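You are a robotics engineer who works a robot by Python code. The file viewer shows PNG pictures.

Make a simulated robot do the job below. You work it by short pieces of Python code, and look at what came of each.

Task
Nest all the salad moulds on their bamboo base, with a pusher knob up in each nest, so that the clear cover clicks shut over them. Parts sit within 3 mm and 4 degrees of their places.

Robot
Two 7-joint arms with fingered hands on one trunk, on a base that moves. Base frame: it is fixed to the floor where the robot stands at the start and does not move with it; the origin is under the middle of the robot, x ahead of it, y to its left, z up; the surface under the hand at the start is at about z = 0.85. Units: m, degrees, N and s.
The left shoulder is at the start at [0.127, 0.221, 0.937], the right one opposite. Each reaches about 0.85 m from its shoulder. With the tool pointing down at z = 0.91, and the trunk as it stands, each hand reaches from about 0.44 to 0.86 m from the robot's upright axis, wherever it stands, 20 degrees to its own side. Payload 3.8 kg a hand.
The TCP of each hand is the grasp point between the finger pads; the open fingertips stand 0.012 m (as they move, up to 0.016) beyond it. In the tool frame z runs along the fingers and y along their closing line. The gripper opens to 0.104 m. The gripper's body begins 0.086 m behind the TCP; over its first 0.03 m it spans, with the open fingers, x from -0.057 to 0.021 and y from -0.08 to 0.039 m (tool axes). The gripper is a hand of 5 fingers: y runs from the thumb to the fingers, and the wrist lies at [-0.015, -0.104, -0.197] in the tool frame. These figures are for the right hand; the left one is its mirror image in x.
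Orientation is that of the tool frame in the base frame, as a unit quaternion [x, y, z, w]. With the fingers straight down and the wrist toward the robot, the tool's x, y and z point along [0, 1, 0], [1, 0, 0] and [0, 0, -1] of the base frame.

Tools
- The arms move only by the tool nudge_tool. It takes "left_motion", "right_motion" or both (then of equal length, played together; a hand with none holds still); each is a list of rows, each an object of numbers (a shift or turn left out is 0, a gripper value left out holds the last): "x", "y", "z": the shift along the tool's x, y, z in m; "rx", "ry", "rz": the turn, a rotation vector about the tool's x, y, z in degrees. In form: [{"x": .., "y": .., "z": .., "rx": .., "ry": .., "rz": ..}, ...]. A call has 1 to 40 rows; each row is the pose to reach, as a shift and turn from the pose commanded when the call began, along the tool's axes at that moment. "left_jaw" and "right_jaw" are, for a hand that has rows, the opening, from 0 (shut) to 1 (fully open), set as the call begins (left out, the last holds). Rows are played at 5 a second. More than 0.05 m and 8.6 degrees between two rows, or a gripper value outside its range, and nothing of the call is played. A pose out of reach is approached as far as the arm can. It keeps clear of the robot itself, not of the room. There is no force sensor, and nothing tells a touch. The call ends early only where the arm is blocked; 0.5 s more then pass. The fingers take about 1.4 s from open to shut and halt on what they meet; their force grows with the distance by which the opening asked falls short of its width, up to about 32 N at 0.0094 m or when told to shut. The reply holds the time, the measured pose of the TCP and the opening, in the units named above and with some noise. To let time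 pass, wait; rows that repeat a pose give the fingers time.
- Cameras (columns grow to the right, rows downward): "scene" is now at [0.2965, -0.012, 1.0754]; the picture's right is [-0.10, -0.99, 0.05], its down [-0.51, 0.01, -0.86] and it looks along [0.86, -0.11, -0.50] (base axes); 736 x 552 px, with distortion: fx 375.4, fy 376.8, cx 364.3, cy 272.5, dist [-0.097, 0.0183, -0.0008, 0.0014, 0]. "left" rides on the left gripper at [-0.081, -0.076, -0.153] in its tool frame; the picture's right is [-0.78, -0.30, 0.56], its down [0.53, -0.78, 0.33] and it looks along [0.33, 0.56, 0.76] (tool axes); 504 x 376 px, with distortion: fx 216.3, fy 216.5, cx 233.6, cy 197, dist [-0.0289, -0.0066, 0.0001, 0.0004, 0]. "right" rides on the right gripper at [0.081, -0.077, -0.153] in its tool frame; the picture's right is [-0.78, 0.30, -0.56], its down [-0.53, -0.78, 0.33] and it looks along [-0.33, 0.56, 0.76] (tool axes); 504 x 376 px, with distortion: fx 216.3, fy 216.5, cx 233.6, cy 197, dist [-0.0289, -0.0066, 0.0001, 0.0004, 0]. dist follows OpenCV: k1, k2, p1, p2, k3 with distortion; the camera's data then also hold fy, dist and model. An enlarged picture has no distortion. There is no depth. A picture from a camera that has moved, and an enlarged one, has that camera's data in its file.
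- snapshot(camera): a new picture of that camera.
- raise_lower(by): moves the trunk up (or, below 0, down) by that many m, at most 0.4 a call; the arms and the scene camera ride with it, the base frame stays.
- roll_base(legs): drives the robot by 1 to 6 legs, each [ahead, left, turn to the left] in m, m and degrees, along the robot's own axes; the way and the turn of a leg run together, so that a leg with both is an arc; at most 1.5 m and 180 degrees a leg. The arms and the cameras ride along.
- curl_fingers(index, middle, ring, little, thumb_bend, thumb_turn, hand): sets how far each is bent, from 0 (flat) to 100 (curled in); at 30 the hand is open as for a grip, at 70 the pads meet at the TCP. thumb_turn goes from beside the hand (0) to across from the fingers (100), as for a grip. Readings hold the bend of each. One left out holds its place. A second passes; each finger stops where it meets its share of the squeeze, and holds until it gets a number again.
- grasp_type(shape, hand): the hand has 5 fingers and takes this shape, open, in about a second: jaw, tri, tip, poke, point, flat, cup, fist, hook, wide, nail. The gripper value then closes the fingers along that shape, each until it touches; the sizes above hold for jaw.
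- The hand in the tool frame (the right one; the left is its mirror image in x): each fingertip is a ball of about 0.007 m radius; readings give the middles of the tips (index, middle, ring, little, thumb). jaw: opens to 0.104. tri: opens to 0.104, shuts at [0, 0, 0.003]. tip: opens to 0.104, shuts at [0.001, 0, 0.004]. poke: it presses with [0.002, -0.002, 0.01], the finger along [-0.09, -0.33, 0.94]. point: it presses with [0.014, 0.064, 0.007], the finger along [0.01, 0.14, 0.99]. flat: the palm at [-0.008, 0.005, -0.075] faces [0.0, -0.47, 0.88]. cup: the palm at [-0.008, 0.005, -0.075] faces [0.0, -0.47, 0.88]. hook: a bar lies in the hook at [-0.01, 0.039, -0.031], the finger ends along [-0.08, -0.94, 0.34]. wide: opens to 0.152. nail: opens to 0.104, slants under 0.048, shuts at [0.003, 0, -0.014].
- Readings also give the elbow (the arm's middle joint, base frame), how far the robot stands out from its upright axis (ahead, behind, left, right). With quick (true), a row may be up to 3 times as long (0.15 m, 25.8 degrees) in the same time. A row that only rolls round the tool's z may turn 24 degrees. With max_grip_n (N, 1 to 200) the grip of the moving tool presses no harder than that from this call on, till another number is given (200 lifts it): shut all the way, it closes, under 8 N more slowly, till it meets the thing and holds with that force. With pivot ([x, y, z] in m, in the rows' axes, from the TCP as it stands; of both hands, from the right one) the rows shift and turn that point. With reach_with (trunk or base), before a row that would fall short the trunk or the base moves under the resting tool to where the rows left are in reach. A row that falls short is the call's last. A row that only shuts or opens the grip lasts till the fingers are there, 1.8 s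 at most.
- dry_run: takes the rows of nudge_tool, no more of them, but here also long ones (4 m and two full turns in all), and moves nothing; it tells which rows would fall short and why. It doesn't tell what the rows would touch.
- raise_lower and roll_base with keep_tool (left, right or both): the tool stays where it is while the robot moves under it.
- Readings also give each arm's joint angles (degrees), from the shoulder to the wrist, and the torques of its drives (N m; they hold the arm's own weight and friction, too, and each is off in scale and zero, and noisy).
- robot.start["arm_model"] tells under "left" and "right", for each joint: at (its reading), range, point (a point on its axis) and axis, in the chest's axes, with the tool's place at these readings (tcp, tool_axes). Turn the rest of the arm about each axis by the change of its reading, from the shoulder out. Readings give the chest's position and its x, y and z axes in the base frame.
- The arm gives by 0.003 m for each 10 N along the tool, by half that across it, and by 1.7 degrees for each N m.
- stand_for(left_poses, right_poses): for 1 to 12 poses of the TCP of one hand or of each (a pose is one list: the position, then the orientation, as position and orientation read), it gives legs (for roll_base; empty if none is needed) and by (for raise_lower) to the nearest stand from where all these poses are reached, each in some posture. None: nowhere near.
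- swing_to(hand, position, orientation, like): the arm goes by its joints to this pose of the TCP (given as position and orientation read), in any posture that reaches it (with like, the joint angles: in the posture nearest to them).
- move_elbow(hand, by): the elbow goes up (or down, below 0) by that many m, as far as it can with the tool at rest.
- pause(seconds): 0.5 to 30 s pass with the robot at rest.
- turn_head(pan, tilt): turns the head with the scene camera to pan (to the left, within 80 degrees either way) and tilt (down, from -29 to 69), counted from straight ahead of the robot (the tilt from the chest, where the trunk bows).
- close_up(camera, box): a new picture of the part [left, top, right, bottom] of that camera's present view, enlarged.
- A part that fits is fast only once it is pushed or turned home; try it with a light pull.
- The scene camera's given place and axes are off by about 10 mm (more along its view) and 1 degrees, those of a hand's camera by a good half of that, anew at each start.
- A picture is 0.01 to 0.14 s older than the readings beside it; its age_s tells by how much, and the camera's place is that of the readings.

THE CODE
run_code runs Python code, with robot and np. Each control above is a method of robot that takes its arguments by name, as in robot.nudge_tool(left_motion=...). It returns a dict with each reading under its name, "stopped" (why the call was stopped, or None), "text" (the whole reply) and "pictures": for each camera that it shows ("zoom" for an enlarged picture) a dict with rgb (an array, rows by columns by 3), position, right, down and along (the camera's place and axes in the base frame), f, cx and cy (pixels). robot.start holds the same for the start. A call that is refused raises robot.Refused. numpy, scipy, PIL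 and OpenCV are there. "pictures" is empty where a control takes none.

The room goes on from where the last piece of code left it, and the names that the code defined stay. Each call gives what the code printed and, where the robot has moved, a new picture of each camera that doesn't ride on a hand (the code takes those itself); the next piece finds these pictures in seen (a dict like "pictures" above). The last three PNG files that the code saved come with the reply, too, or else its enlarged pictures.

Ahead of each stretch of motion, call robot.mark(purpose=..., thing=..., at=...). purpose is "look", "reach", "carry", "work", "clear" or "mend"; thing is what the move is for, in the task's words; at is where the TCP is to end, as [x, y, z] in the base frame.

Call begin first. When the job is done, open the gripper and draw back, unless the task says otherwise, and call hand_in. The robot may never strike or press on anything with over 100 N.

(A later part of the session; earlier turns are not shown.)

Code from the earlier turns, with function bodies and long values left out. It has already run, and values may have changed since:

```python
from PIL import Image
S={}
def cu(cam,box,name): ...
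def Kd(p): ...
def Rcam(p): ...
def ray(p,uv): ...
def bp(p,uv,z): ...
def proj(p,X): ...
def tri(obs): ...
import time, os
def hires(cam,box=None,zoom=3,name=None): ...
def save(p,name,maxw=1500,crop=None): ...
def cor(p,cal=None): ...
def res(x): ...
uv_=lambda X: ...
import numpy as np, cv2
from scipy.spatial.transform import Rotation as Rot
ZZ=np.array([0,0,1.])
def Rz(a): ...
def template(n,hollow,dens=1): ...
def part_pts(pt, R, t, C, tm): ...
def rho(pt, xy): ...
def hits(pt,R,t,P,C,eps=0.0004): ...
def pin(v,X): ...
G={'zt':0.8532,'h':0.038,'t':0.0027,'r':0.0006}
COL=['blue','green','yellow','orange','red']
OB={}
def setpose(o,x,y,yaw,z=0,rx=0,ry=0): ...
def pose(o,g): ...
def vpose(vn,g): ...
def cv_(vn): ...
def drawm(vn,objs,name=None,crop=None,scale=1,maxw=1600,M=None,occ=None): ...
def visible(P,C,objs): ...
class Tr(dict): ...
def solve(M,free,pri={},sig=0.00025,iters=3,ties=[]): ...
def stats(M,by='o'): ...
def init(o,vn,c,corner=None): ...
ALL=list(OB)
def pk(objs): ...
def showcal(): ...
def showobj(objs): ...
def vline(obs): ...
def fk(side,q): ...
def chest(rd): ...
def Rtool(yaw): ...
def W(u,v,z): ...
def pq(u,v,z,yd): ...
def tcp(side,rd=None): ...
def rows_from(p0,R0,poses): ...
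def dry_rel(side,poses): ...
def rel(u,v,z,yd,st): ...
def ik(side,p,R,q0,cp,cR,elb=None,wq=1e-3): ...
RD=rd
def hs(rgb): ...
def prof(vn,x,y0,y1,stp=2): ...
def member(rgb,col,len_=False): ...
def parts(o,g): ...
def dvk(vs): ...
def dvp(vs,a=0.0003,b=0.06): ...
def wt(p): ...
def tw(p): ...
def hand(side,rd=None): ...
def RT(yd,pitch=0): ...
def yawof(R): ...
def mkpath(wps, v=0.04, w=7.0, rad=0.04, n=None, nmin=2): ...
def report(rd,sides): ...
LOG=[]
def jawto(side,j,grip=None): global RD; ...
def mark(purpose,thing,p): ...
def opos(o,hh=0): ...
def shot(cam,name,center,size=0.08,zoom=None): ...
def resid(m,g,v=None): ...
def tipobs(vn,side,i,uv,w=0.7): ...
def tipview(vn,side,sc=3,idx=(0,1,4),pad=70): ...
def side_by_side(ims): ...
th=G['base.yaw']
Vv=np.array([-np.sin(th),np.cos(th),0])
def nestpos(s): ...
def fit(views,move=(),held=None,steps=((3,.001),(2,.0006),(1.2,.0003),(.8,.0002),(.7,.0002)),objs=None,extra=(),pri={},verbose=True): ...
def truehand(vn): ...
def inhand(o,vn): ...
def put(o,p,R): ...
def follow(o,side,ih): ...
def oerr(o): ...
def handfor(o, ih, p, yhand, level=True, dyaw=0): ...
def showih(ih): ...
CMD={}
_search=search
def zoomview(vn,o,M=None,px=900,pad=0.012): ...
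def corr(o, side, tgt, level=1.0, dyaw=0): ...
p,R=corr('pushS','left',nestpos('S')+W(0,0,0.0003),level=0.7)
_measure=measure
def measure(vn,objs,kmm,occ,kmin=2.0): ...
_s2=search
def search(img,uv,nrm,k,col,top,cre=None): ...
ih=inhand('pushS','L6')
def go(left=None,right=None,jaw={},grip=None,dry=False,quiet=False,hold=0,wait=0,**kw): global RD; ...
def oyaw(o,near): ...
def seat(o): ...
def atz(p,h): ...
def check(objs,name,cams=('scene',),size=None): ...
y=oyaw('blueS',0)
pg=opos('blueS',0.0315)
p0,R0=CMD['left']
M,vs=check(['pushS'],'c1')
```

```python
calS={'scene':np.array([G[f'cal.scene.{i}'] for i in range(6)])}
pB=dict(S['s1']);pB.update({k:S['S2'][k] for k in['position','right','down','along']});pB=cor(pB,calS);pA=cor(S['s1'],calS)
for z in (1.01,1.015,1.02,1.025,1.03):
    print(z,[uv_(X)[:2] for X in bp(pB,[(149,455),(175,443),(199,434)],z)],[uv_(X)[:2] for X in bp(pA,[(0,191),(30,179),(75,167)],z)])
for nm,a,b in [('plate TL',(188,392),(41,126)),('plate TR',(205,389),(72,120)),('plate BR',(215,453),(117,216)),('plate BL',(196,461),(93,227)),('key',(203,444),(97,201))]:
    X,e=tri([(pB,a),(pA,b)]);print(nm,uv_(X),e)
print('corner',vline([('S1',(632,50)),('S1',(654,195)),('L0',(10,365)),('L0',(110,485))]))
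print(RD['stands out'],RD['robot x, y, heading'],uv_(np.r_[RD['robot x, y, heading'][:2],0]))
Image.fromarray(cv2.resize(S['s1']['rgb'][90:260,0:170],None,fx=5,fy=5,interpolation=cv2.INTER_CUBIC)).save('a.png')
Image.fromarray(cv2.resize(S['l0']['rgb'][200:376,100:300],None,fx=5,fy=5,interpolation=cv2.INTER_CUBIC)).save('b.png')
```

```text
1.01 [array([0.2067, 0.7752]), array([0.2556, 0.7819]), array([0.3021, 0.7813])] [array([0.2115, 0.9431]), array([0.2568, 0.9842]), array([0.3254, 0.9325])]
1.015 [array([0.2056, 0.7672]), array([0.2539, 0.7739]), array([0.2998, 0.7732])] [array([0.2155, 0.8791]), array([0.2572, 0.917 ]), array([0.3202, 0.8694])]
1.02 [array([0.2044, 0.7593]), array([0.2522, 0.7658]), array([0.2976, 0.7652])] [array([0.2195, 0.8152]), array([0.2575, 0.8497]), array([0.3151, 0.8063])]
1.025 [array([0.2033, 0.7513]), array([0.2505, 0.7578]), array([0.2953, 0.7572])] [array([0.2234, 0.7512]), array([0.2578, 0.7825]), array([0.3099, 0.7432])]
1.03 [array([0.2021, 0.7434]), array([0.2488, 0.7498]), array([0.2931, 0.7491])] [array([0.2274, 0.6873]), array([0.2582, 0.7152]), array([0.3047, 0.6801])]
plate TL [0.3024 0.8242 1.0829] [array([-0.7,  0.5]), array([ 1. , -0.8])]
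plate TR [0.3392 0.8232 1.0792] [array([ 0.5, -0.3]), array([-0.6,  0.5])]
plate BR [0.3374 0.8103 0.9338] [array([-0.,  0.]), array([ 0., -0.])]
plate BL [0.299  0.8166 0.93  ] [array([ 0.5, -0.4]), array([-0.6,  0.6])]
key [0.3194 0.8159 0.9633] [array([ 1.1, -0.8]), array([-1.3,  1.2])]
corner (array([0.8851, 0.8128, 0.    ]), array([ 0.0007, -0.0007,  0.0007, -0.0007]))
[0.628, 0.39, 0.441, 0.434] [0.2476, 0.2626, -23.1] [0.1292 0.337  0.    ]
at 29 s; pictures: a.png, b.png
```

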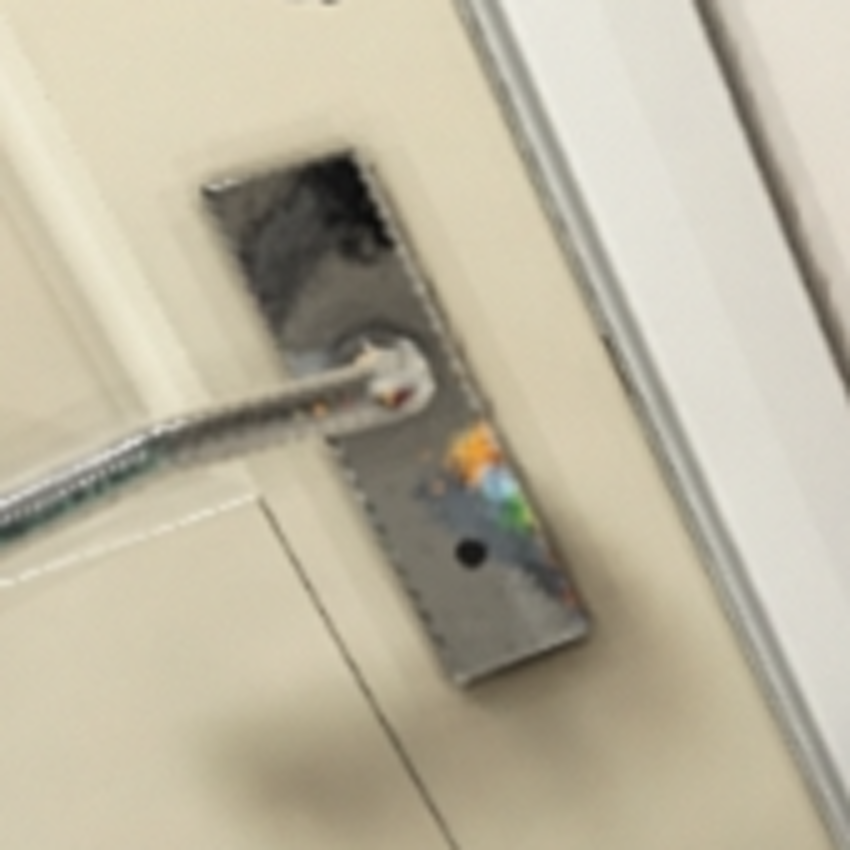

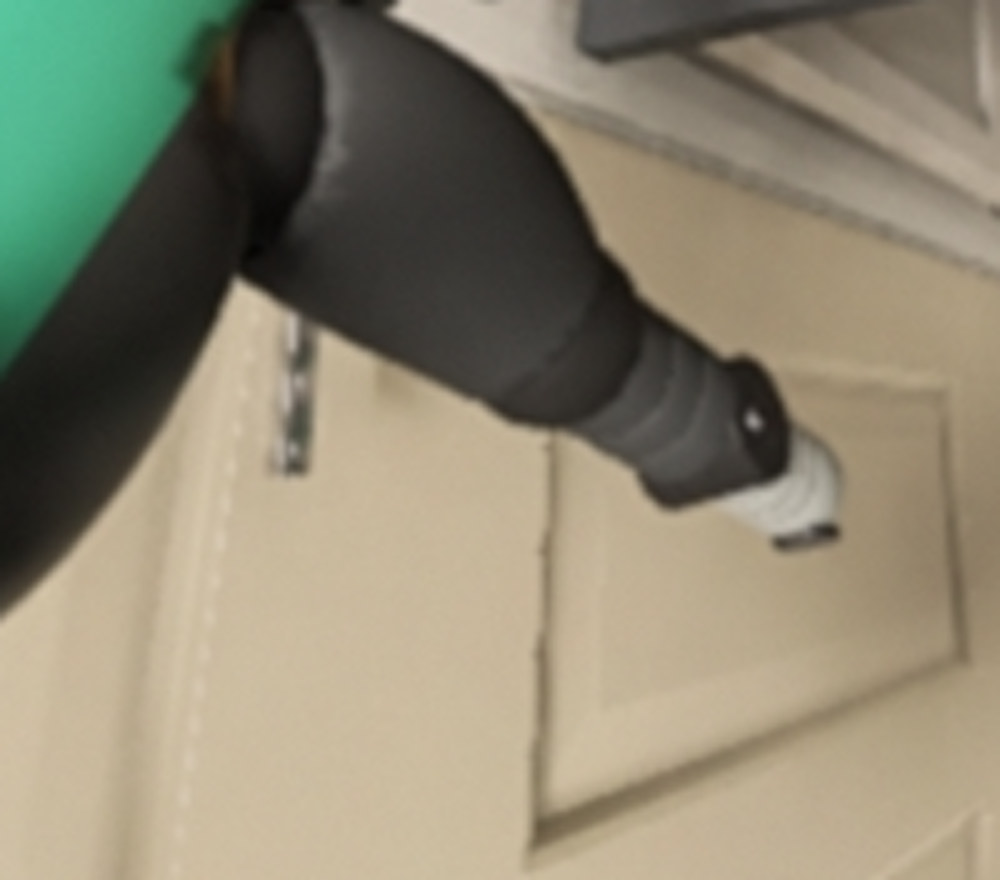

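```python
X,e=tri([(pB,(149,455)),(cor(S['l0'],{'left':np.array([G[f'cal.left.{i}'] for i in range(6)])}),(158,294))]);print('lever tip',uv_(X),e)
def chestm(rd=None):
    cp,cR=chest(rd or RD);return tw(cp),Rz(G['st.1.2'])@cR
def jac(side,q):
    a,B,pt=fk(side,q);J=np.zeros((6,7))
    for i in range(7):
        d=np.zeros(7);d[i]=0.01;a2,B2,_=fk(side,q+d);J[:3,i]=(a2-a)/0.01;J[3:,i]=Rot.from_matrix(B2@B.T).as_rotvec()/0.01
    return a,B,pt,J
def simarm(side,q,path,wts=np.ones(7),sub=3):
    cp,cR=chestm();q=np.array(q,float);out=[]
    for p,R in path:
        pc=cR.T@(p-cp);Rc=cR.T@R
        for k in range(sub+2):
            a,B,pt,J=jac(side,q);e=np.r_[pc-a,Rot.from_matrix(Rc@B.T).as_rotvec()]/max(1,sub-k)
            q=q+wts*(np.linalg.pinv(J*wts)@e)
        out.append((q.copy(),uv_(cR@fk(side,q)[2][3]+cp)))
    return out
q0=[-10.8,16.5,-22.4,136.1,-11.3,-86.7,37.0]
path=mkpath([(p0,R0),(atz(p0,.088),R0),(atz(pg,.075),RT(y)),(pg,RT(y),0.012)],rad=[.02,.02])
o=simarm('left',q0,path);print(o[-1],RD['left_joint angles'])
path=mkpath([(W(.711,.5085,.8867),RT(0)),(W(.711,.5085,.9487),RT(0)),(W(.4892,.4705,.9447),RT(5.7)),(W(.4892,.4705,.9086),RT(5.7))])
o=simarm('left',[25.9,12.4,-15.8,89.4,7.5,-72.9,17.0],path);print(o[-1],[-9.2,17.7,-22.5,136.9,-9.3,-88.3,33.7])
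```

```text
lever tip [0.204  0.7611 1.02  ] [array([-0.5, -0.4]), array([ 0.7, -0.4])]
(array([  3.5325,  30.1581,   2.7742, 107.5037,  36.6837, -70.7955,  -7.8994]), array([0.1944, 0.7029, 1.0066])) [3.9, 31.4, 2.0, 107.1, 37.2, -70.3, -7.2]
(array([ -9.4099,  18.5489, -22.4667, 137.0981,  -8.8587, -87.9455,  34.2736]), array([0.1281, 0.6382, 0.9776])) [-9.2, 17.7, -22.5, 136.9, -9.3, -88.3, 33.7]
at 29 s; pictures: none, as the robot has not moved
```

```python
cp,cR=chestm();qn=np.array(RD['left_joint angles']);p,R=hand('left')
def trip(q,stops,side='left'):
    res=[];cur=stops[0]
    for nx in stops[1:]:
        path=mkpath([cur[1:],(atz(cur[1],.095),cur[2]),(atz(nx[1],.095),nx[2]),nx[1:]]);o=simarm(side,q,path,sub=2);q=o[-1][0];E=np.array([a[1] for a in o]);Qs=np.array([a[0] for a in o])
        res.append(f"{nx[0]}: el {E[-1].round(3)} maxv {E[:,1].max():.3f} minv {E[:,1].min():.3f} q {q.round(0)} q4max {Qs[:,3].max():.0f} q6 {abs(Qs[:,5]).max():.0f}");cur=nx
    return res
NS=lambda s,y=0:('nest'+s,nestpos(s)+ZZ*.032,RT(y))
OO=lambda o,y:(o,opos(o,.032),RT(y))
plan=[OO('blueS',-15.5),NS('S'),OO('orangeS',-5.6),NS('S'),OO('redR',0),NS('R',0),OO('pushH',10),NS('H',7),OO('blueH',13.5),NS('H'),OO('orangeH',1),NS('H'),OO('redH',-3.5),NS('H'),('cov',opos('cover',.058),RT(0)),('covP',opos('base',.075),RT(0))]
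for ev in (0.64,0.60):
    q,e,el=ik('left',p,R,qn,cp,cR,elb=cR.T@(W(0.19,ev-0.005,0.97)-cp));print(q.round(0),uv_(el))
    print('\n'.join(trip(q,plan)))
```

```text
[  6.  15.  12. 107.  28. -78. -20.] [0.2058 0.6369 0.9798]
nestS: el [0.095 0.572 0.971] maxv 0.640 minv 0.569 q [-16.   5. -16. 136. -11. -82.  15.] q4max 140 q6 91
orangeS: el [0.221 0.657 0.99 ] maxv 0.664 minv 0.569 q [ 10.  19.  20.  98.  29. -76. -21.] q4max 140 q6 92
nestS: el [0.094 0.571 0.971] maxv 0.663 minv 0.568 q [-16.   4. -16. 136. -11. -82.  15.] q4max 140 q6 91
redR: el [0.074 0.62  0.984] maxv 0.632 minv 0.568 q [-20.  10.  28. 130.  29. -76. -14.] q4max 144 q6 91
nestR: el [0.079 0.596 0.978] maxv 0.633 minv 0.596 q [-19.   7.   5. 138.   8. -79.   3.] q4max 142 q6 89
pushH: el [0.401 0.637 1.114] maxv 0.640 minv 0.597 q [ 56.  17.   5.  35.  10. -53.  -7.] q4max 140 q6 90
nestH: el [0.139 0.535 0.965] maxv 0.639 minv 0.525 q [ -6.  -1. -37. 125. -30. -90.  36.] q4max 129 q6 96
blueH: el [0.066 0.625 0.988] maxv 0.636 minv 0.528 q [-22.  11.  23. 132.  18. -75.   4.] q4max 144 q6 97
nestH: el [0.141 0.549 0.965] maxv 0.635 minv 0.543 q [ -5.   2. -36. 127. -24. -88.  31.] q4max 144 q6 95
orangeH: el [0.305 0.649 1.021] maxv 0.653 minv 0.541 q [ 28.  18.   9.  77.  20. -69. -11.] q4max 131 q6 95
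nestH: el [0.14  0.547 0.965] maxv 0.652 minv 0.539 q [ -6.   2. -36. 127. -24. -87.  30.] q4max 131 q6 95
redH: el [0.207 0.595 0.971] maxv 0.595 minv 0.539 q [  6.   8.  -5. 112.   6. -78.   6.] q4max 131 q6 95
nestH: el [0.139 0.546 0.965] maxv 0.595 minv 0.537 q [ -6.   1. -36. 127. -24. -87.  30.] q4max 131 q6 94
cov: el [0.39  0.533 1.079] maxv 0.544 minv 0.524 q [ 49.  -3.  -9.  54.  -2. -64.  11.] q4max 129 q6 95
covP: el [0.114 0.577 0.968] maxv 0.577 minv 0.533 q [-12.   6. -18. 139. -11. -88.  17.] q4max 139 q6 93
[  8.   8.  16. 107.  24. -81. -26.] [0.2142 0.603  0.9736]
nestS: el [0.083 0.529 0.975] maxv 0.605 minv 0.525 q [-18.  -4. -13. 136. -14. -80.   7.] q4max 140 q6 92
orangeS: el [0.235 0.627 0.984] maxv 0.633 minv 0.525 q [ 12.  12.  25.  98.  24. -79. -27.] q4max 140 q6 92
nestS: el [0.083 0.526 0.975] maxv 0.632 minv 0.523 q [-18.  -5. -13. 136. -14. -80.   7.] q4max 140 q6 92
redR: el [0.093 0.581 0.973] maxv 0.592 minv 0.523 q [-15.   2.  31. 130.  26. -80. -22.] q4max 144 q6 92
nestR: el [0.082 0.548 0.974] maxv 0.592 minv 0.548 q [-18.  -3.   8. 138.   5. -80.  -6.] q4max 142 q6 91
pushH: el [0.403 0.629 1.114] maxv 0.629 minv 0.548 q [ 56.  14.  12.  35.   4. -53.  -9.] q4max 140 q6 91
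nestH: el [0.113 0.499 0.973] maxv 0.629 minv 0.487 q [-11.  -8. -34. 125. -35. -85.  29.] q4max 129 q6 92
blueH: el [0.082 0.58  0.975] maxv 0.590 minv 0.492 q [-18.   2.  26. 132.  15. -77.  -5.] q4max 144 q6 93
nestH: el [0.114 0.51  0.971] maxv 0.589 minv 0.504 q [-11.  -6. -33. 127. -29. -84.  23.] q4max 144 q6 92
orangeH: el [0.313 0.621 1.017] maxv 0.623 minv 0.501 q [ 29.  12.  16.  77.  14. -71. -17.] q4max 131 q6 92
nestH: el [0.112 0.506 0.972] maxv 0.623 minv 0.496 q [-11.  -7. -32. 127. -29. -83.  22.] q4max 131 q6 91
redH: el [0.205 0.548 0.968] maxv 0.548 minv 0.497 q [  6.  -1.   1. 112.   1. -78.  -3.] q4max 131 q6 91
nestH: el [0.111 0.504 0.972] maxv 0.548 minv 0.493 q [-12.  -7. -32. 127. -30. -83.  21.] q4max 131 q6 91
cov: el [0.387 0.515 1.079] maxv 0.515 minv 0.480 q [ 49.  -7.  -1.  54.  -8. -63.   7.] q4max 129 q6 91
covP: el [0.097 0.521 0.973] maxv 0.521 minv 0.505 q [-15.  -5. -15. 139. -16. -86.   7.] q4max 139 q6 91
at 29 s; pictures: none, as the robot has not moved
```

```python
RD=robot.move_elbow(hand='left',by=-0.028);report(RD,['left']);p,R=hand('left');print('meas-cmd',uv_(p-CMD['left'][0])*1000,RD['stands out'],RD['left_joint torques'])
def grab(side,o,name,grip=7,cams=None):
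    jawto(side,0,grip=grip);OB[o]='held';vs=[]
    a=G['a.'+o]+0.03
    for c in cams or (side,'scene'): shot(c,name+c[0],opos(o,0.02),[a+.02,a+.02,.025] if c!='scene' else [a,a,.02]);vs.append(name+c[0])
    M=fit(vs,held=o,steps=((4,.0015),(3,.001),(2,.0006),(1.2,.0003),(.8,.0002),(.7,.0002)));ih=inhand(o,vs[0]);showih(ih);showobj([o]);print(oerr(o))
    save(side_by_side([zoomview(v,o,M,700) for v in vs]),'a',2000)
    return ih
ih=grab('left','blueS','g2')
```

```text
t 29.5 stopped: None
left uv [0.6128 0.635  0.8843] h 32.0 yaw -15.45 tilt [0.08 0.09] w 0.065 elbow [0.204 0.653 0.984] q [5.3, 18.5, 9.7, 107.1, 30.2, -76.7, -17.4]
meas-cmd [2.1226 1.7619 0.5341] [0.628, 0.39, 0.393, 0.433] [9.03, 4.79, 2.39, 6.81, 0.08, 0.8, 0.09]
t 30.8 stopped: None
left uv [0.6128 0.6352 0.8844] h 32.1 yaw -15.45 tilt [-0.01  0.16] w 0.0474 elbow [0.204 0.653 0.984] q [5.3, 18.5, 9.6, 107.1, 30.1, -76.7, -17.3]
  tips [[-0.0082, 0.03, 0.0042], [0.0082, 0.0299, 0.0037], [0.0, -0.0327, 0.0033]] [52.0, 52.0, 97.0, 97.0, 51.0, 100.0]
  g2l {'blueS': (101, 0.04), 'base': (98, 0.03)} dv [-0.63  0.78  0.42] [-0.01 -0.03 -0.03]
  g2s {'blueS': (101, 0.08), 'base': (103, 0.02)} dv [-0.09  0.07 -0.26] [ 0.04  0.04 -0.03]
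  sd {'x': 0.23, 'y': 0.1, 'z': 0.27, 'rx': 0.19, 'ry': 0.15, 'yaw': 0.2}
  in hand mm [-3.27 -2.72 32.05] tilt [0.12 0.44]
blueS [0.8046 0.3549 0.8522] [0.6094 0.634 ] -15.57
blueS: du 119.85 dv 166.61 dz -16.42 yaw -15.57 tilt 0.44 -0.17
at 31 s; pictures: scene, a.png
```

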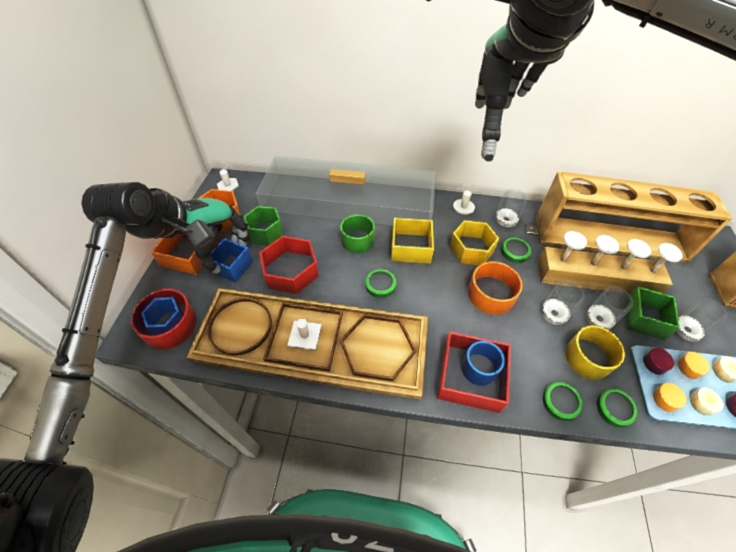

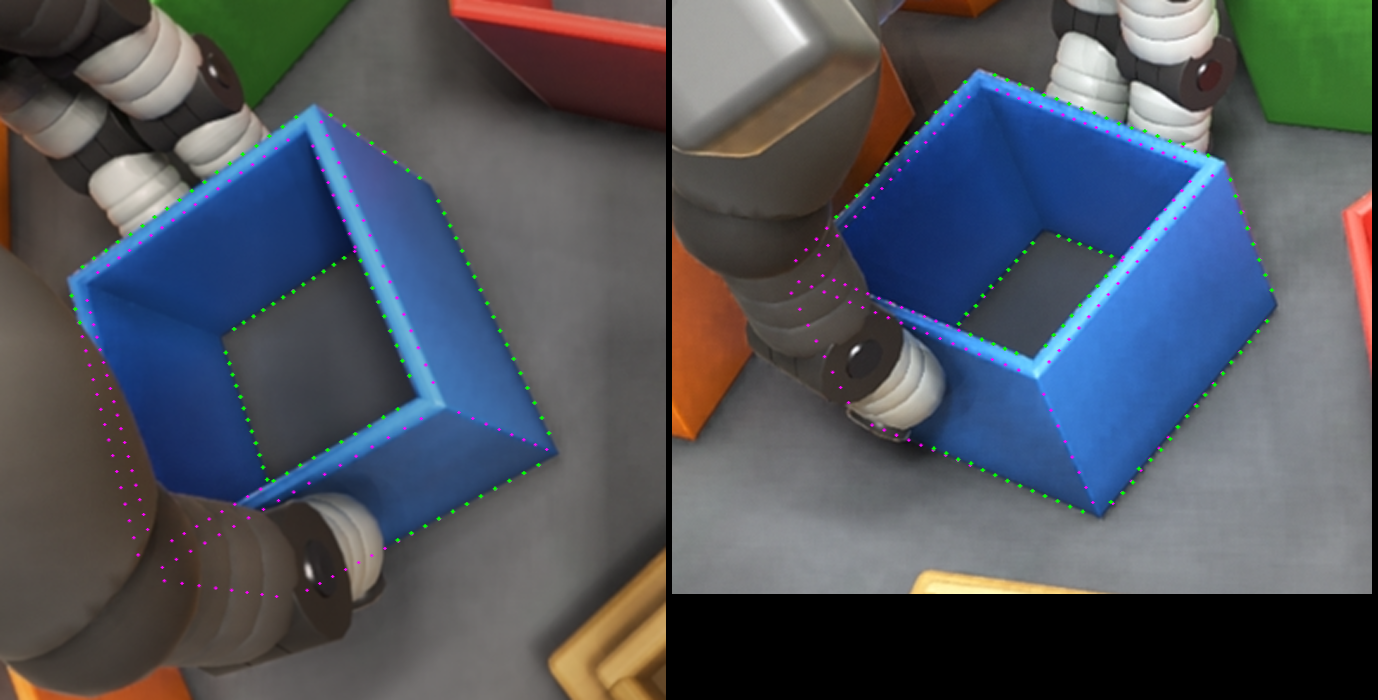

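```python
rng=np.random.default_rng(0)
def synccmd(side,n=10,verbose=True):
    T=np.array(RD[side+'_fingertips']);A=[];B=[]
    for i in range(n):
        d=rng.uniform(-.05,.05,3)*[1,1,.5]
        r=robot.dry_run(**{side+'_motion':[dict(x=float(d[0]),y=float(d[1]),z=float(d[2]))]})
        if 'every row is in reach' not in r['text']: continue
        A+=list((T+d)[[0,1,4]]);B+=[tw(np.array(x)) for x in np.array(r[side+' fingertips at the last pose, as now bent (base frame)'])[[0,1,4]]]
    A=np.array(A);B=np.array(B);rot=Rot.align_vectors(B-B.mean(0),A-A.mean(0))[0].as_matrix();p=B.mean(0)-rot@A.mean(0)
    if verbose:
        pm,Rm=hand(side)
        print('sync',side,'rms',(np.std(B-(A@rot.T+p))*1000).round(2),'cmd-track',(uv_(p-CMD[side][0])*1000).round(2),np.degrees(uv_(Rot.from_matrix(rot@CMD[side][1].T).as_rotvec())).round(2),'meas-cmd',(uv_(pm-p)*1000).round(2),np.degrees(uv_(Rot.from_matrix(Rm@rot.T).as_rotvec())).round(2))
    return p,rot
t0=time.time();a=synccmd('left',16);print(time.time()-t0);b=synccmd('right',16)
```

```text
sync left rms 0.38 cmd-track [ 0.49  1.36 -0.23] [-0.08  0.23  0.05] meas-cmd [1.65 0.62 0.87] [ 0.25 -0.22 -0.02]
1.6753737926483154
sync right rms 0.54 cmd-track [ 0.25 -0.8   0.25] [ 0.11 -0.07 -0.08] meas-cmd [-0.29  0.89 -0.15] [-0.11  0.07  0.08]
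at 31 s; pictures: scene
```

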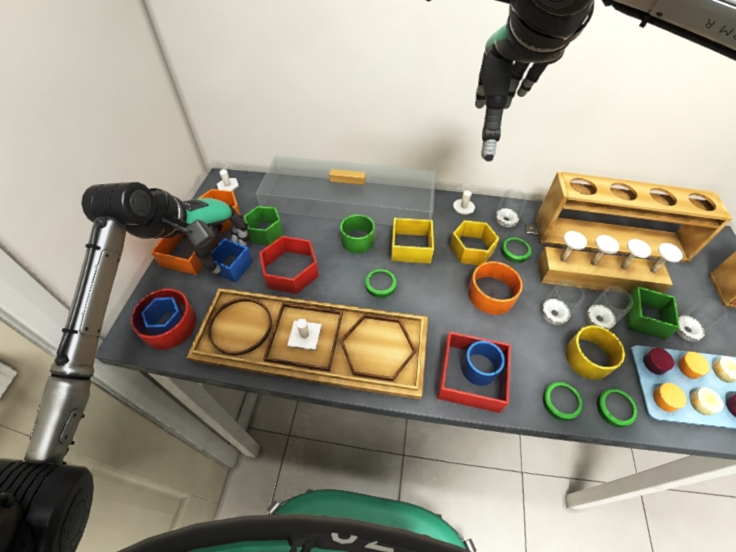

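```python
CMD['left']=(CMD['left'][0]+W(.0005,.001,0),Rot.from_rotvec(np.radians(0.1)*Vv).as_matrix()@CMD['left'][1])
def carry(side,o,ih,yhand,hov,name,lift=0.066,off=(0,0),via=[],dyaw=0,label=None,first=None):
    tgt=nestpos(o[-1])+W(off[0],off[1],0);pf,Rf=handfor(o,ih,tgt,yhand,level=True,dyaw=dyaw);p0,R0=CMD[side]
    mark('carry',label or LABEL(o),pf);zb=pose(o,G)[1][2]-G['zt'];up=lift-zb
    top=max(lift,G['bH']+hov+0.012)
    wps=(first or [])+[(p0+ZZ*up,R0)]+via+[(pf+ZZ*(top-G['bH']),Rf),(pf+ZZ*hov,Rf,0.008)]
    go(**{side:wps},rad=[0.003]*len(first or [])+[0.018]+[0.04]*len(via)+[0.009])
    return look(side,o,ih,name)
def LABEL(o):
    sh={'R':'round','S':'square','H':'hexagonal'}[o[-1]]
    return f'{sh} pusher' if o.startswith('push') else f'{o[:-1]} {sh} salad mould'
def look(side,o,ih,name,cams=None,wide=True,px=800,draw=True):
    follow(o,side,ih);print('pred',oerr(o));vs=[];c0=pose(o,G)[1];c0=np.r_[c0[:2],(c0[2]+.039+nestpos('S')[2])/2];hh=c0[2]-nestpos('S')[2]
    for c in cams or (side,'scene'):
        shot(c,name+c[0],c0,[.065,.085,hh] if c==side else [.065,.11,hh],zoom=5 if c in('left','right') and c!=side else None);vs.append(name+c[0])
    M=fit(vs,held=o,steps=(((3,.001),(2,.0006)) if wide else ())+((1.4,.0004),(1.1,.0003),(.8,.0002),(.7,.0002)))
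    ih2=inhand(o,name+side[0]);showih(ih2);print('SEEN',oerr(o))
    if draw: save(side_by_side([zoomview(v,o,M,px,pad=.02) for v in vs]),'a',2000)
    return ih2
ih=carry('left','blueS',ih,0,0.020,'h2')
```

```text
t 34.0 stopped: None
left uv [0.4933 0.4709 0.9212] h 68.9 yaw -0.25 tilt [0.45 0.25] w 0.0467 elbow [0.122 0.616 0.974] q [-10.3, 14.0, -18.5, 138.2, -6.1, -87.1, 23.2]
  rows 14 meas-cmd mm [1.22 0.32 0.54] deg [ 0.14 -0.01 -0.41] tq [4.24, 0.16, 1.27, 6.98, -0.28, 0.87, 0.04]
pred blueS: du 1.20 dv 0.41 dz 20.54 yaw -0.41 tilt -0.01 -0.14
  h2l {'blueS': (46, 0.08), 'base': (474, 0.04)} dv [-0.31 -0.24 -0.11] [-0.04  0.01  0.02]
  h2s {'blueS': (42, 0.08), 'base': (457, 0.05)} dv [-0.17  0.04 -0.05] [ 0.02  0.03 -0.02]
  sd {'x': 0.63, 'y': 0.32, 'z': 0.65, 'rx': 0.41, 'ry': 0.4, 'yaw': 0.35}
  in hand mm [-2.3  -1.87 33.85] tilt [ 0.19 -0.91]
SEEN blueS: du 2.12 dv 1.52 dz 19.04 yaw -0.54 tilt -1.31 -0.08
at 34 s; pictures: scene, a.png
```

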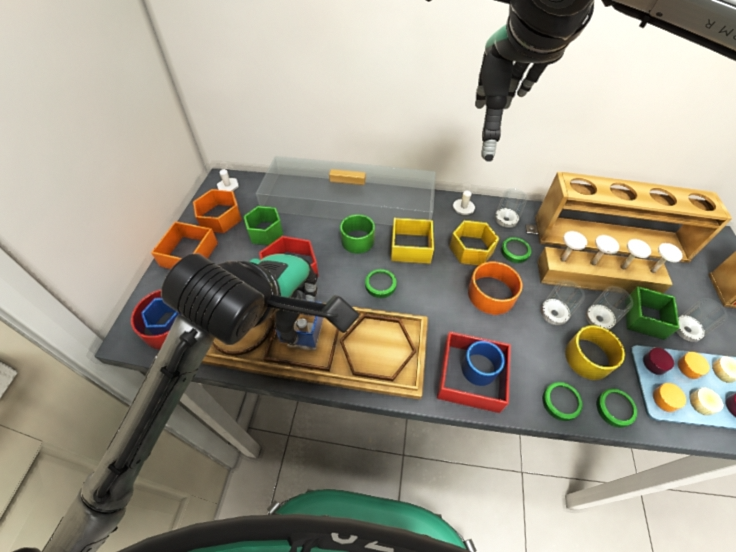

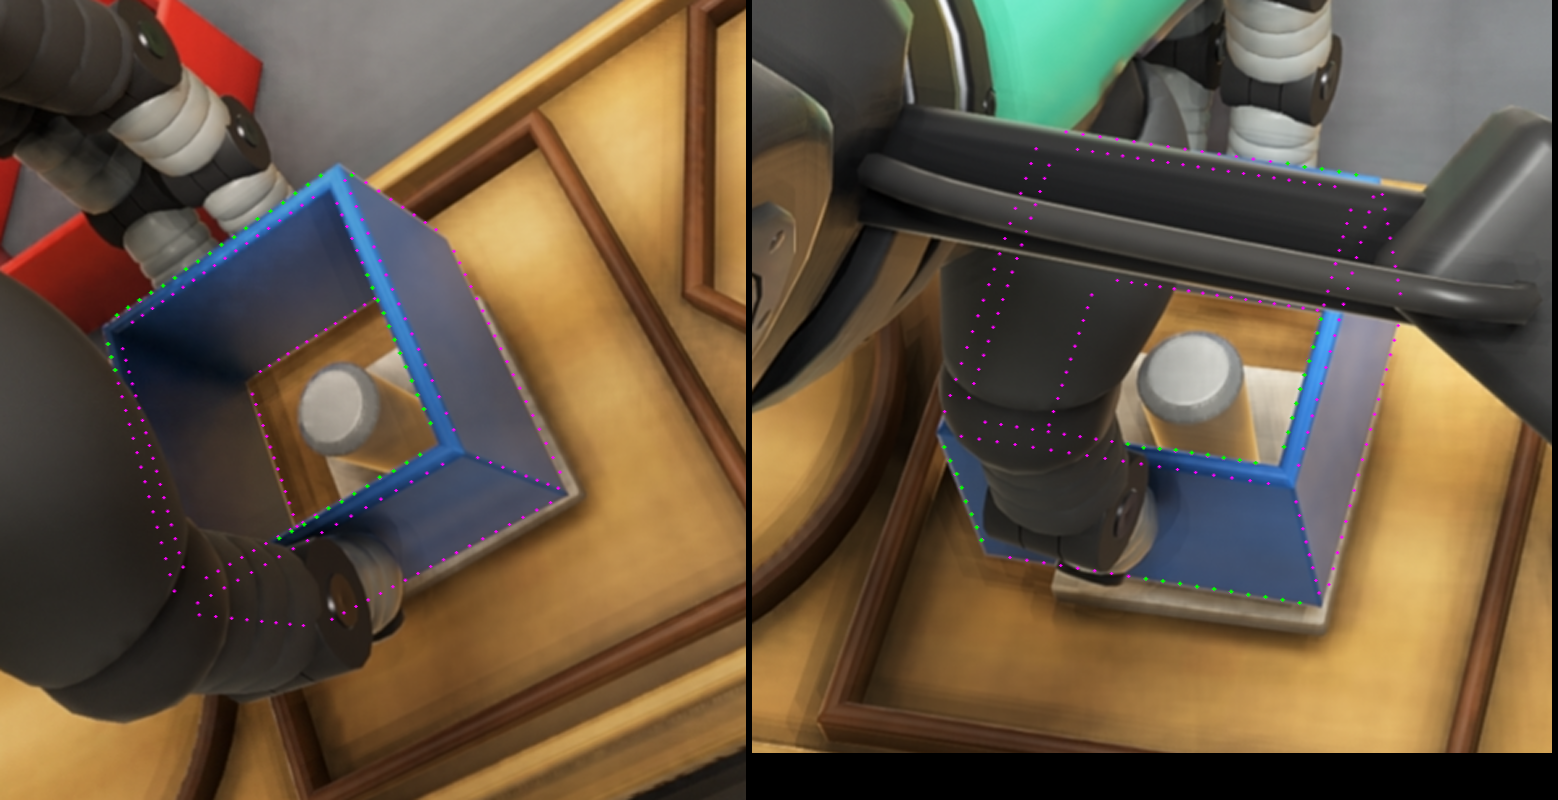

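```python
CHR=dict(blue=(.13,.30,.57),green=(.25,.58,.17),red=(.70,.15,.15),orange=(.64,.30,.06),yellow=(.51,.43,.06))
def search(img,uv,nrm,k,col,top,cre=None):
    if col=='white': return _s2(img,uv,nrm,k,col,top,np.zeros(len(uv),bool))
    if col not in COL: return _search(img,uv,nrm,k,col,top)
    st=0.5 if k<14 else 1.0
    s=np.arange(-np.ceil(k)-4,np.ceil(k)+4.01,st);tg=np.c_[-nrm[:,1],nrm[:,0]];prof=0
    for o in (-2,-1,0,1,2):
        q=uv[:,None,:]+s[None,:,None]*nrm[:,None,:]+o*0.8*tg[:,None,:]
        prof=prof+cv2.remap(img,q[...,0].astype(np.float32),q[...,1].astype(np.float32),cv2.INTER_LINEAR,borderMode=cv2.BORDER_CONSTANT).astype(np.float32)/5
    valid=prof.sum(-1).min(1)>3;j=int(round(1/st));J=int(round(2.5/st))
    g=np.zeros(prof.shape[:2]);g[:,j:-j]=np.linalg.norm(prof[:,2*j:]-prof[:,:-2*j],axis=-1)
    I=lambda a:np.roll(a,J,1);O=lambda a:np.roll(a,-J,1);c01=lambda a:np.clip(a,0,1)
    m=member(prof,col);ml=member(prof,col,True);sm=prof.sum(-1)+1e-3
    d=np.linalg.norm(prof/sm[...,None]-np.array(CHR[col]),axis=-1);dmax={'blue':.36,'green':.30,'red':.36,'orange':.2,'yellow':.14}[col]
    relr=c01((O(d)-I(d)-.025)/.04)*c01((dmax-I(d))/.03)*c01((I(sm)-90)/40)
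    sb=np.maximum(I(m)*(1-O(m)),relr*(1-O(m)*(col in('orange','yellow'))*.5))
    stp=I(ml)*(1-O(m))*(1-I(m)*O(ml))*(1-.5*O(ml))
    sc=np.maximum(g*1.5,0)*np.where(top[:,None],stp,sb)
    pk=(g>=np.roll(g,1,1))&(g>=np.roll(g,-1,1))
    sc=np.minimum(sc,150)*pk*(abs(s)<=k)*(1-0.5*(s/k)**2)
    i=sc.argmax(1);ar=np.arange(len(i));best=sc[ar,i];i=np.clip(i,j+1,len(s)-j-2)
    a,b,c=g[ar,i-j],g[ar,i],g[ar,i+j];den=a-2*b+c
    return s[i]+np.clip(np.where(den<-1e-6,0.5*(a-c)/np.where(den<-1e-6,den,-1),0),-.7,.7),valid&(best>14),best
FINE=((1.4,.0004),(1.1,.0003),(.8,.0002),(.7,.0002))
M=fit(['h2l','h2s'],held='blueS',steps=FINE);ih=inhand('blueS','h2l');showih(ih);print(oerr('blueS'))
_=save(side_by_side([zoomview(v,'blueS',M,800,pad=.02) for v in ['h2l','h2s']]),'a',2000)
```

```text
h2l {'blueS': (95, 0.06), 'base': (476, 0.04)} dv [-0.33 -0.23 -0.12] [-0.04  0.02  0.02]
  h2s {'blueS': (72, 0.11), 'base': (455, 0.04)} dv [-0.12  0.05 -0.01] [ 0.03  0.03 -0.02]
  sd {'x': 0.29, 'y': 0.11, 'z': 0.45, 'rx': 0.21, 'ry': 0.19, 'yaw': 0.23}
  in hand mm [-2.1  -2.28 33.21] tilt [-0.3  -0.81]
blueS: du 1.70 dv 1.72 dz 19.68 yaw -0.51 tilt -1.21 -0.56
at 34 s; pictures: a.png
```

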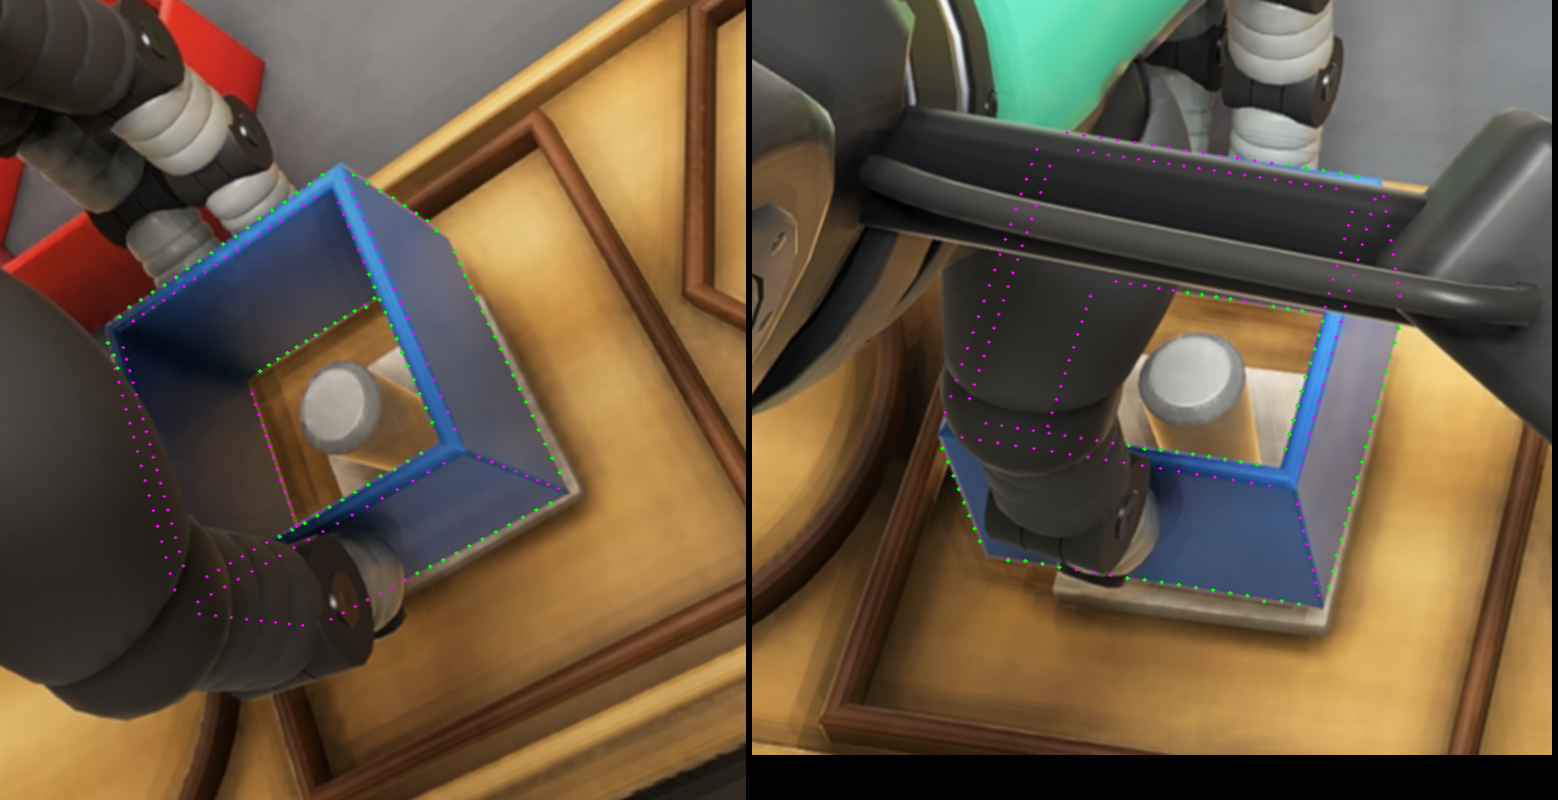

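```python
def lower(side,o,ih,dz,name,off=(0,0),dyaw=0,level=1.0,frac=0.5,v=0.005,see=True,**kw):
    p,R=corr(o,side,nestpos(o[-1])+W(off[0],off[1],dz),level=level,dyaw=dyaw);p0=CMD[side][0]
    mid=np.r_[p[:2],p0[2]+(p[2]-p0[2])*frac]
    go(**{side:[(mid,R,v),(p,R,v)]},w=3,rad=0.0015)
    if see: return look(side,o,ih,name,wide=False,**kw)
    follow(o,side,ih);print('pred',oerr(o));return ih
ih=lower('left','blueS',ih,0.007,'i2',off=(.0003,0),dyaw=.5)
```

```text
t 35.1 stopped: None
left uv [0.4909 0.4689 0.908 ] h 55.7 yaw 0.83 tilt [-0.63 -0.54] w 0.0467 elbow [0.117 0.616 0.972] q [-11.4, 13.6, -18.4, 136.8, -6.4, -85.7, 24.3]
  rows 4 meas-cmd mm [-0.43 -0.37  0.07] deg [-0.09 -0.14 -0.33] tq [4.22, 0.16, 1.1, 7.13, -0.36, 0.88, 0.07]
pred blueS: du -1.33 dv -0.98 dz 6.26 yaw 0.57 tilt -0.18 0.23
  i2l {'blueS': (84, 0.06), 'base': (456, 0.03)} dv [-1.08 -0.22 -0.27] [ 0.08 -0.03 -0.06]
  i2s {'blueS': (51, 0.06), 'base': (425, 0.04)} dv [ 0.1  -0.14  0.04] [ 0.01  0.01 -0.02]
  sd {'x': 0.3, 'y': 0.14, 'z': 0.46, 'rx': 0.23, 'ry': 0.2, 'yaw': 0.25}
  in hand mm [-1.1  -2.86 32.98] tilt [-0.48 -0.32]
SEEN blueS: du -1.27 dv 0.54 dz 7.45 yaw 0.64 tilt 0.22 0.10
at 35 s; pictures: scene, a.png
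```

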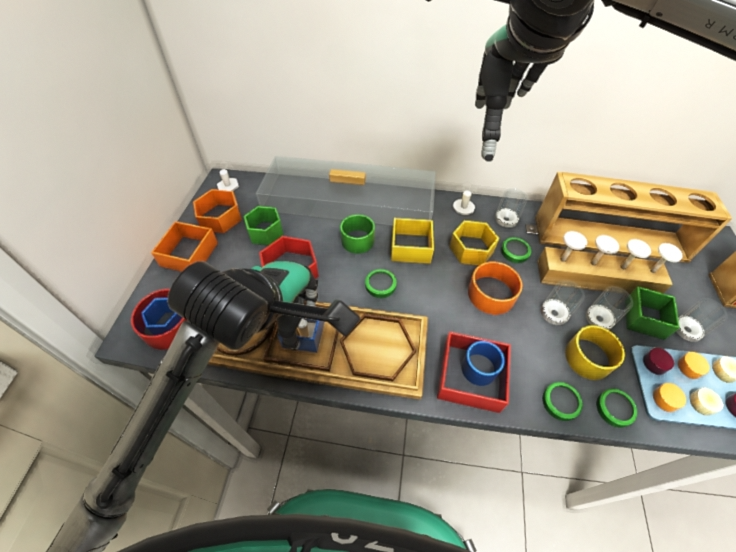

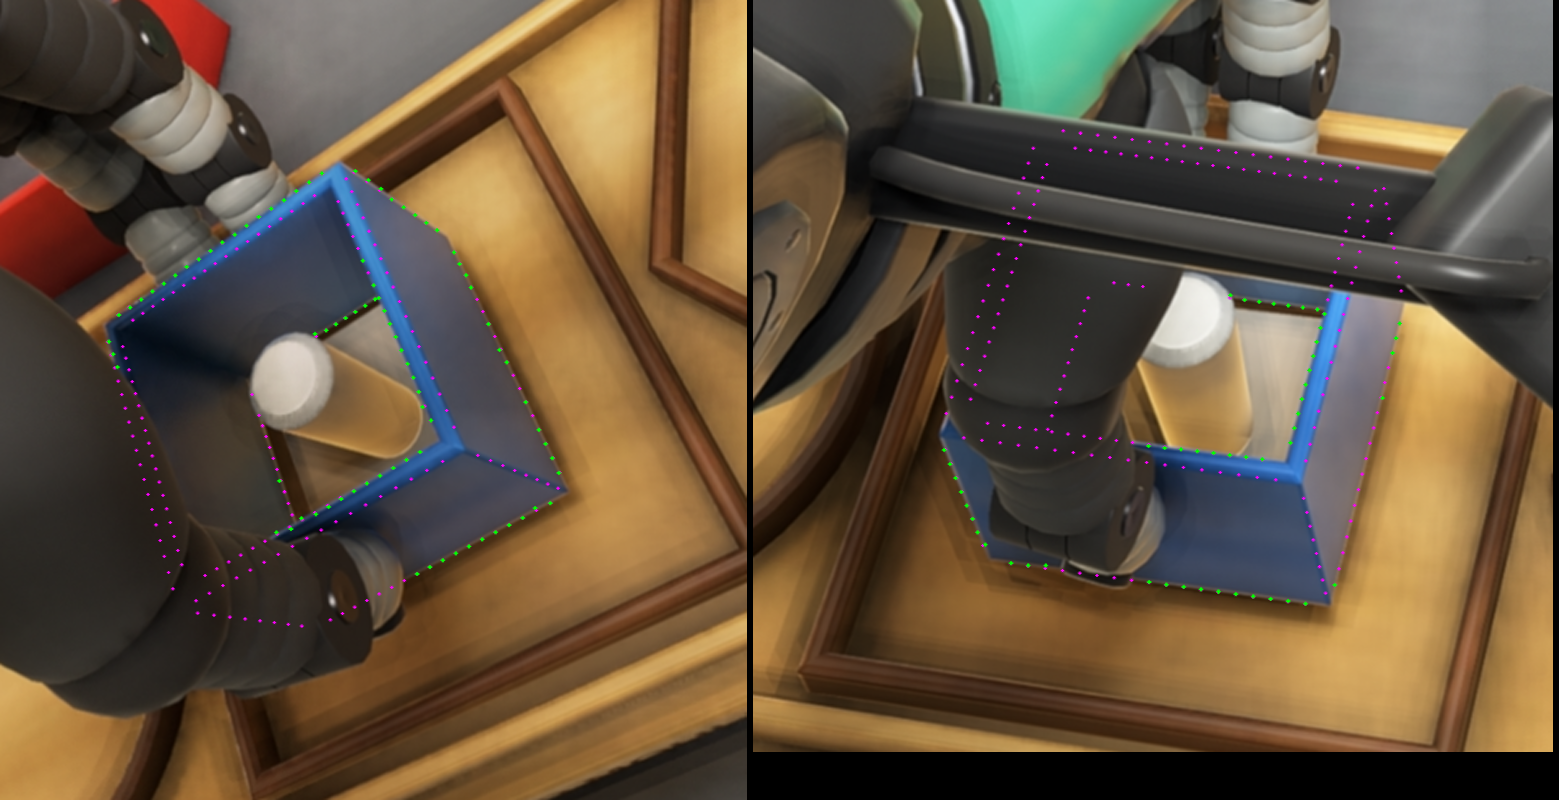

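```python
for vn in ['L0','L1','L2','L3','L4','L5','L6','L7','g2l','h2l','i2l','R0','R2','R3']:
    side=S[vn]['cam'];p,R=tcp(side,S[vn]['rd']);Rc=Rcam(S[vn]);rel_=R.T@(S[vn]['position']-p)
    if vn in('L0','R0'): Rref=R.T@Rc
    print(vn,(rel_*1000).round(2),np.degrees(Rot.from_matrix(R.T@Rc@Rref.T).as_rotvec()).round(2))
for t in LOG[-8:]: print([l for l in t.split('\n') if l.startswith(('chest pos','robot x','right_position','chest axes'))])
```

```text
L0 [ -81.1  -76.5 -152. ] [0. 0. 0.]
L1 [ -81.27  -77.5  -153.62] [-0.19 -0.14  0.06]
L2 [ -81.18  -77.58 -151.24] [-0.09  0.04  0.04]
L3 [ -80.43  -75.12 -154.11] [-0.15 -0.08  0.13]
L4 [ -82.37  -76.39 -151.52] [-0.02  0.01 -0.01]
L5 [ -81.98  -76.47 -153.38] [-0.08 -0.15  0.14]
L6 [ -82.48  -76.37 -151.4 ] [-0.28  0.06 -0.11]
L7 [ -83.1   -77.96 -152.35] [-0.09  0.01  0.05]
g2l [ -82.96  -78.11 -152.35] [-0.11 -0.01  0.14]
h2l [ -82.06  -77.92 -151.58] [-0.1  -0.08  0.06]
i2l [ -81.53  -78.15 -151.28] [-0.13  0.11  0.08]
R0 [  81.3  -75.9 -153.9] [0. 0. 0.]
R2 [  80.74  -75.52 -152.7 ] [0.01 0.05 0.01]
R3 [  80.74  -75.52 -152.7 ] [0.01 0.05 0.  ]
['right_position: [0.7269, -0.0226, 1.1198]', 'robot x, y, heading: [0.2475, 0.2625, -23.1]', 'chest position: [0.2338, 0.267, 1.2591]', 'chest axes: [[0.9176, -0.3951, -0.0439], [0.3955, 0.9185, 0.0], [0.0404, -0.0174, 0.999]]']
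['right_position: [0.7268, -0.0226, 1.1199]', 'robot x, y, heading: [0.2475, 0.2625, -23.1]', 'chest position: [0.2336, 0.2669, 1.2591]', 'chest axes: [[0.9176, -0.3951, -0.0438], [0.3955, 0.9185, 0.0001], [0.0402, -0.0174, 0.999]]']
['right_position: [0.7267, -0.0225, 1.12]', 'robot x, y, heading: [0.2475, 0.2625, -23.1]', 'chest position: [0.2335, 0.267, 1.2591]', 'chest axes: [[0.9176, -0.3951, -0.0437], [0.3955, 0.9185, 0.0], [0.0401, -0.0173, 0.999]]']
['right_position: [0.7268, -0.0226, 1.1199]', 'robot x, y, heading: [0.2475, 0.2625, -23.1]', 'chest position: [0.2337, 0.267, 1.2591]', 'chest axes: [[0.9176, -0.3951, -0.0438], [0.3955, 0.9185, 0.0], [0.0402, -0.0173, 0.999]]']
['right_position: [0.7268, -0.023, 1.1197]', 'robot x, y, heading: [0.2476, 0.2626, -23.1]', 'chest position: [0.2336, 0.2664, 1.2592]', 'chest axes: [[0.9176, -0.3951, -0.044], [0.3955, 0.9185, 0.0005], [0.0402, -0.0179, 0.999]]']
['right_position: [0.7269, -0.0225, 1.1199]', 'robot x, y, heading: [0.2475, 0.2625, -23.1]', 'chest position: [0.2337, 0.2671, 1.2594]', 'chest axes: [[0.9176, -0.3951, -0.0436], [0.3955, 0.9185, -0.0001], [0.0401, -0.0172, 0.999]]']
['right_position: [0.7268, -0.0227, 1.1199]', 'robot x, y, heading: [0.2475, 0.2625, -23.1]', 'chest position: [0.2336, 0.267, 1.2595]', 'chest axes: [[0.9176, -0.3951, -0.0435], [0.3955, 0.9185, 0.0], [0.04, -0.0173, 0.9991]]']
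['right_position: [0.7268, -0.0225, 1.1199]', 'robot x, y, heading: [0.2475, 0.2625, -23.1]', 'chest position: [0.2336, 0.2671, 1.2595]', 'chest axes: [[0.9176, -0.3951, -0.0435], [0.3955, 0.9185, 0.0], [0.0399, -0.0171, 0.9991]]']
at 35 s; pictures: none, as the robot has not moved
```

```python
MNT={}
for side,vs in dict(left=['L0','L1','L2','L3','L4','L5','L6','L7','h2l','i2l'],right=['R0','R2']).items():
    MNT[side]=(np.array([-.081 if side=='left' else .081,-.0767,-.1528]),Rot.from_matrix([tcp(side,S[v]['rd'])[1].T@Rcam(S[v]) for v in vs]).mean().as_matrix())
def truehand(vn):
    side=S[vn]['cam'];R1,t1=vpose(vn,G)[:2];c=np.array([G[f'cal.{side}.{i}'] for i in range(6)]);m,Rm=MNT[side]
    R=R1@(Rm@Rot.from_rotvec(c[3:]).as_matrix()).T;return t1-R@(m+Rm@c[:3]),R
for vn,mc in [('L5',(-.1,1.94,-.35)),('L6',(-1.05,.79,1.16)),('g2l',(1.65,.8,.55)),('h2l',(1.22,.32,.54)),('i2l',(-.43,-.37,.07))]:
    p,R=truehand(vn);pm,Rm=hand('left',S[vn]['rd']);print(vn,'true-meas',(uv_(p-pm)*1000).round(2),'true-cmd',(uv_(p-pm)*1000+mc).round(2))
ih=inhand('blueS','i2l');showih(ih)
G2=dict(G);M=fit(['h2l','h2s'],held='blueS',steps=((2,.001),),verbose=False) if False else None
```

```text
L5 true-meas [-0.39 -1.88  0.46] true-cmd [-0.49  0.06  0.11]
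L6 true-meas [ 0.44 -1.05 -1.37] true-cmd [-0.61 -0.26 -0.21]
g2l true-meas [-1.67 -0.49 -0.63] true-cmd [-0.02  0.31 -0.08]
h2l true-meas [-1.15 -1.08 -1.03] true-cmd [ 0.07 -0.76 -0.49]
i2l true-meas [-0.76  0.29 -0.32] true-cmd [-1.19 -0.08 -0.25]
  in hand mm [-0.94 -1.53 31.67] tilt [-0.35 -0.3 ]
at 35 s; pictures: none, as the robot has not moved
```

```python
ERR={'left':[W(-.00049,.00006,.0001)-W(.0005,.001,0),W(.00007,-.00076,-.0005),W(-.00119,-.00008,-.00025)],'right':[]}
RERR={'left':[],'right':[]}
def bias(side): return np.mean(ERR[side][-6:],axis=0) if ERR[side] else np.zeros(3)
def rbias(side): return Rot.from_rotvec(np.mean(RERR[side][-6:],axis=0) if RERR[side] else np.zeros(3)).as_matrix()
def note_true(vn):
    side=S[vn]['cam'];p,R=truehand(vn);e=p-CMD[side][0];w=Rot.from_matrix(R@CMD[side][1].T).as_rotvec();ERR[side].append(e);RERR[side].append(w)
    print('  true-cmd',(uv_(e)*1000).round(2),np.degrees(uv_(w)).round(2),'bias',(uv_(bias(side))*1000).round(2))
def follow(o,side,ih):
    p,R=CMD[side];p=p+bias(side);R=rbias(side)@R;put(o,p+R@ih[0],R@ih[1])
def look(side,o,ih,name,cams=None,wide=True,px=700,draw=True):
    follow(o,side,ih);print('pred',oerr(o));vs=[];c0=pose(o,G)[1];c0=np.r_[c0[:2],(c0[2]+.039+nestpos('S')[2])/2];hh=c0[2]-nestpos('S')[2]
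    for c in cams or (side,'scene'):
        shot(c,name+c[0],c0,[.065,.085,hh] if c==side else [.065,.11,hh],zoom=5 if c in('left','right') and c!=side else None);vs.append(name+c[0])
    M=fit(vs,held=o,steps=(((3,.001),) if wide else ())+((2,.0006),)+FINE)
    ih2=inhand(o,name+side[0]);showih(ih2);note_true(name+side[0]);print('SEEN',oerr(o))
    if draw: save(side_by_side([zoomview(v,o,M,px,pad=.02) for v in vs]),'a',2000)
    return ih2
def lower(side,o,ih,dz,name,off=(0,0),dyaw=0,level=1.0,frac=0.5,v=0.005,see=True,keep=0.6,**kw):
    p,R=corr(o,side,nestpos(o[-1])+W(off[0],off[1],dz),level=level,dyaw=dyaw);p0=CMD[side][0]
    p=p+(1-keep)*(ERR[side][-1]-bias(side))
    mid=np.r_[p[:2],p0[2]+(p[2]-p0[2])*frac]
    go(**{side:[(mid,R,v),(p,R,v)]},w=3,rad=0.0015)
    if see: return look(side,o,ih,name,wide=False,**kw)
    follow(o,side,ih);print('pred',oerr(o));return ih
ih=lower('left','blueS',ih,0.0,'j2',off=(.0003,0),dyaw=.5,frac=.25,v=.003,level=0,keep=.5)
```

```text
t 36.2 stopped: None
left uv [0.4903 0.4694 0.9003] h 48.0 yaw 0.83 tilt [-0.51 -0.35] w 0.0467 elbow [0.112 0.619 0.973] q [-11.8, 13.7, -18.6, 135.8, -6.7, -84.2, 24.6]
  rows 3 meas-cmd mm [-2.31  0.45 -0.17] deg [ 0.1  -0.27 -0.2 ] tq [4.21, -0.15, 1.16, 6.78, -0.19, 0.81, 0.03]
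pred blueS: du 0.41 dv -0.27 dz 0.03 yaw 0.87 tilt 0.48 0.10
  j2l {'blueS': (69, 0.04), 'base': (414, 0.03)} dv [-0.07 -0.65 -1.3 ] [-0.01 -0.04 -0.03]
  j2s {'blueS': (49, 0.08), 'base': (383, 0.05)} dv [ 0.07 -0.05 -0.23] [0.02 0.01 0.  ]
  sd {'x': 0.34, 'y': 0.17, 'z': 0.48, 'rx': 0.28, 'ry': 0.26, 'yaw': 0.31}
  in hand mm [-0.86 -1.26 31.69] tilt [-0.44 -0.83]
  true-cmd [-1.58 -0.56 -0.08] [ 0.07 -0.29 -0.25] bias [-0.92 -0.58 -0.18]
SEEN blueS: du -0.04 dv -0.10 dz 0.13 yaw 0.84 tilt -0.34 -0.07
at 36 s; pictures: scene, a.png
```

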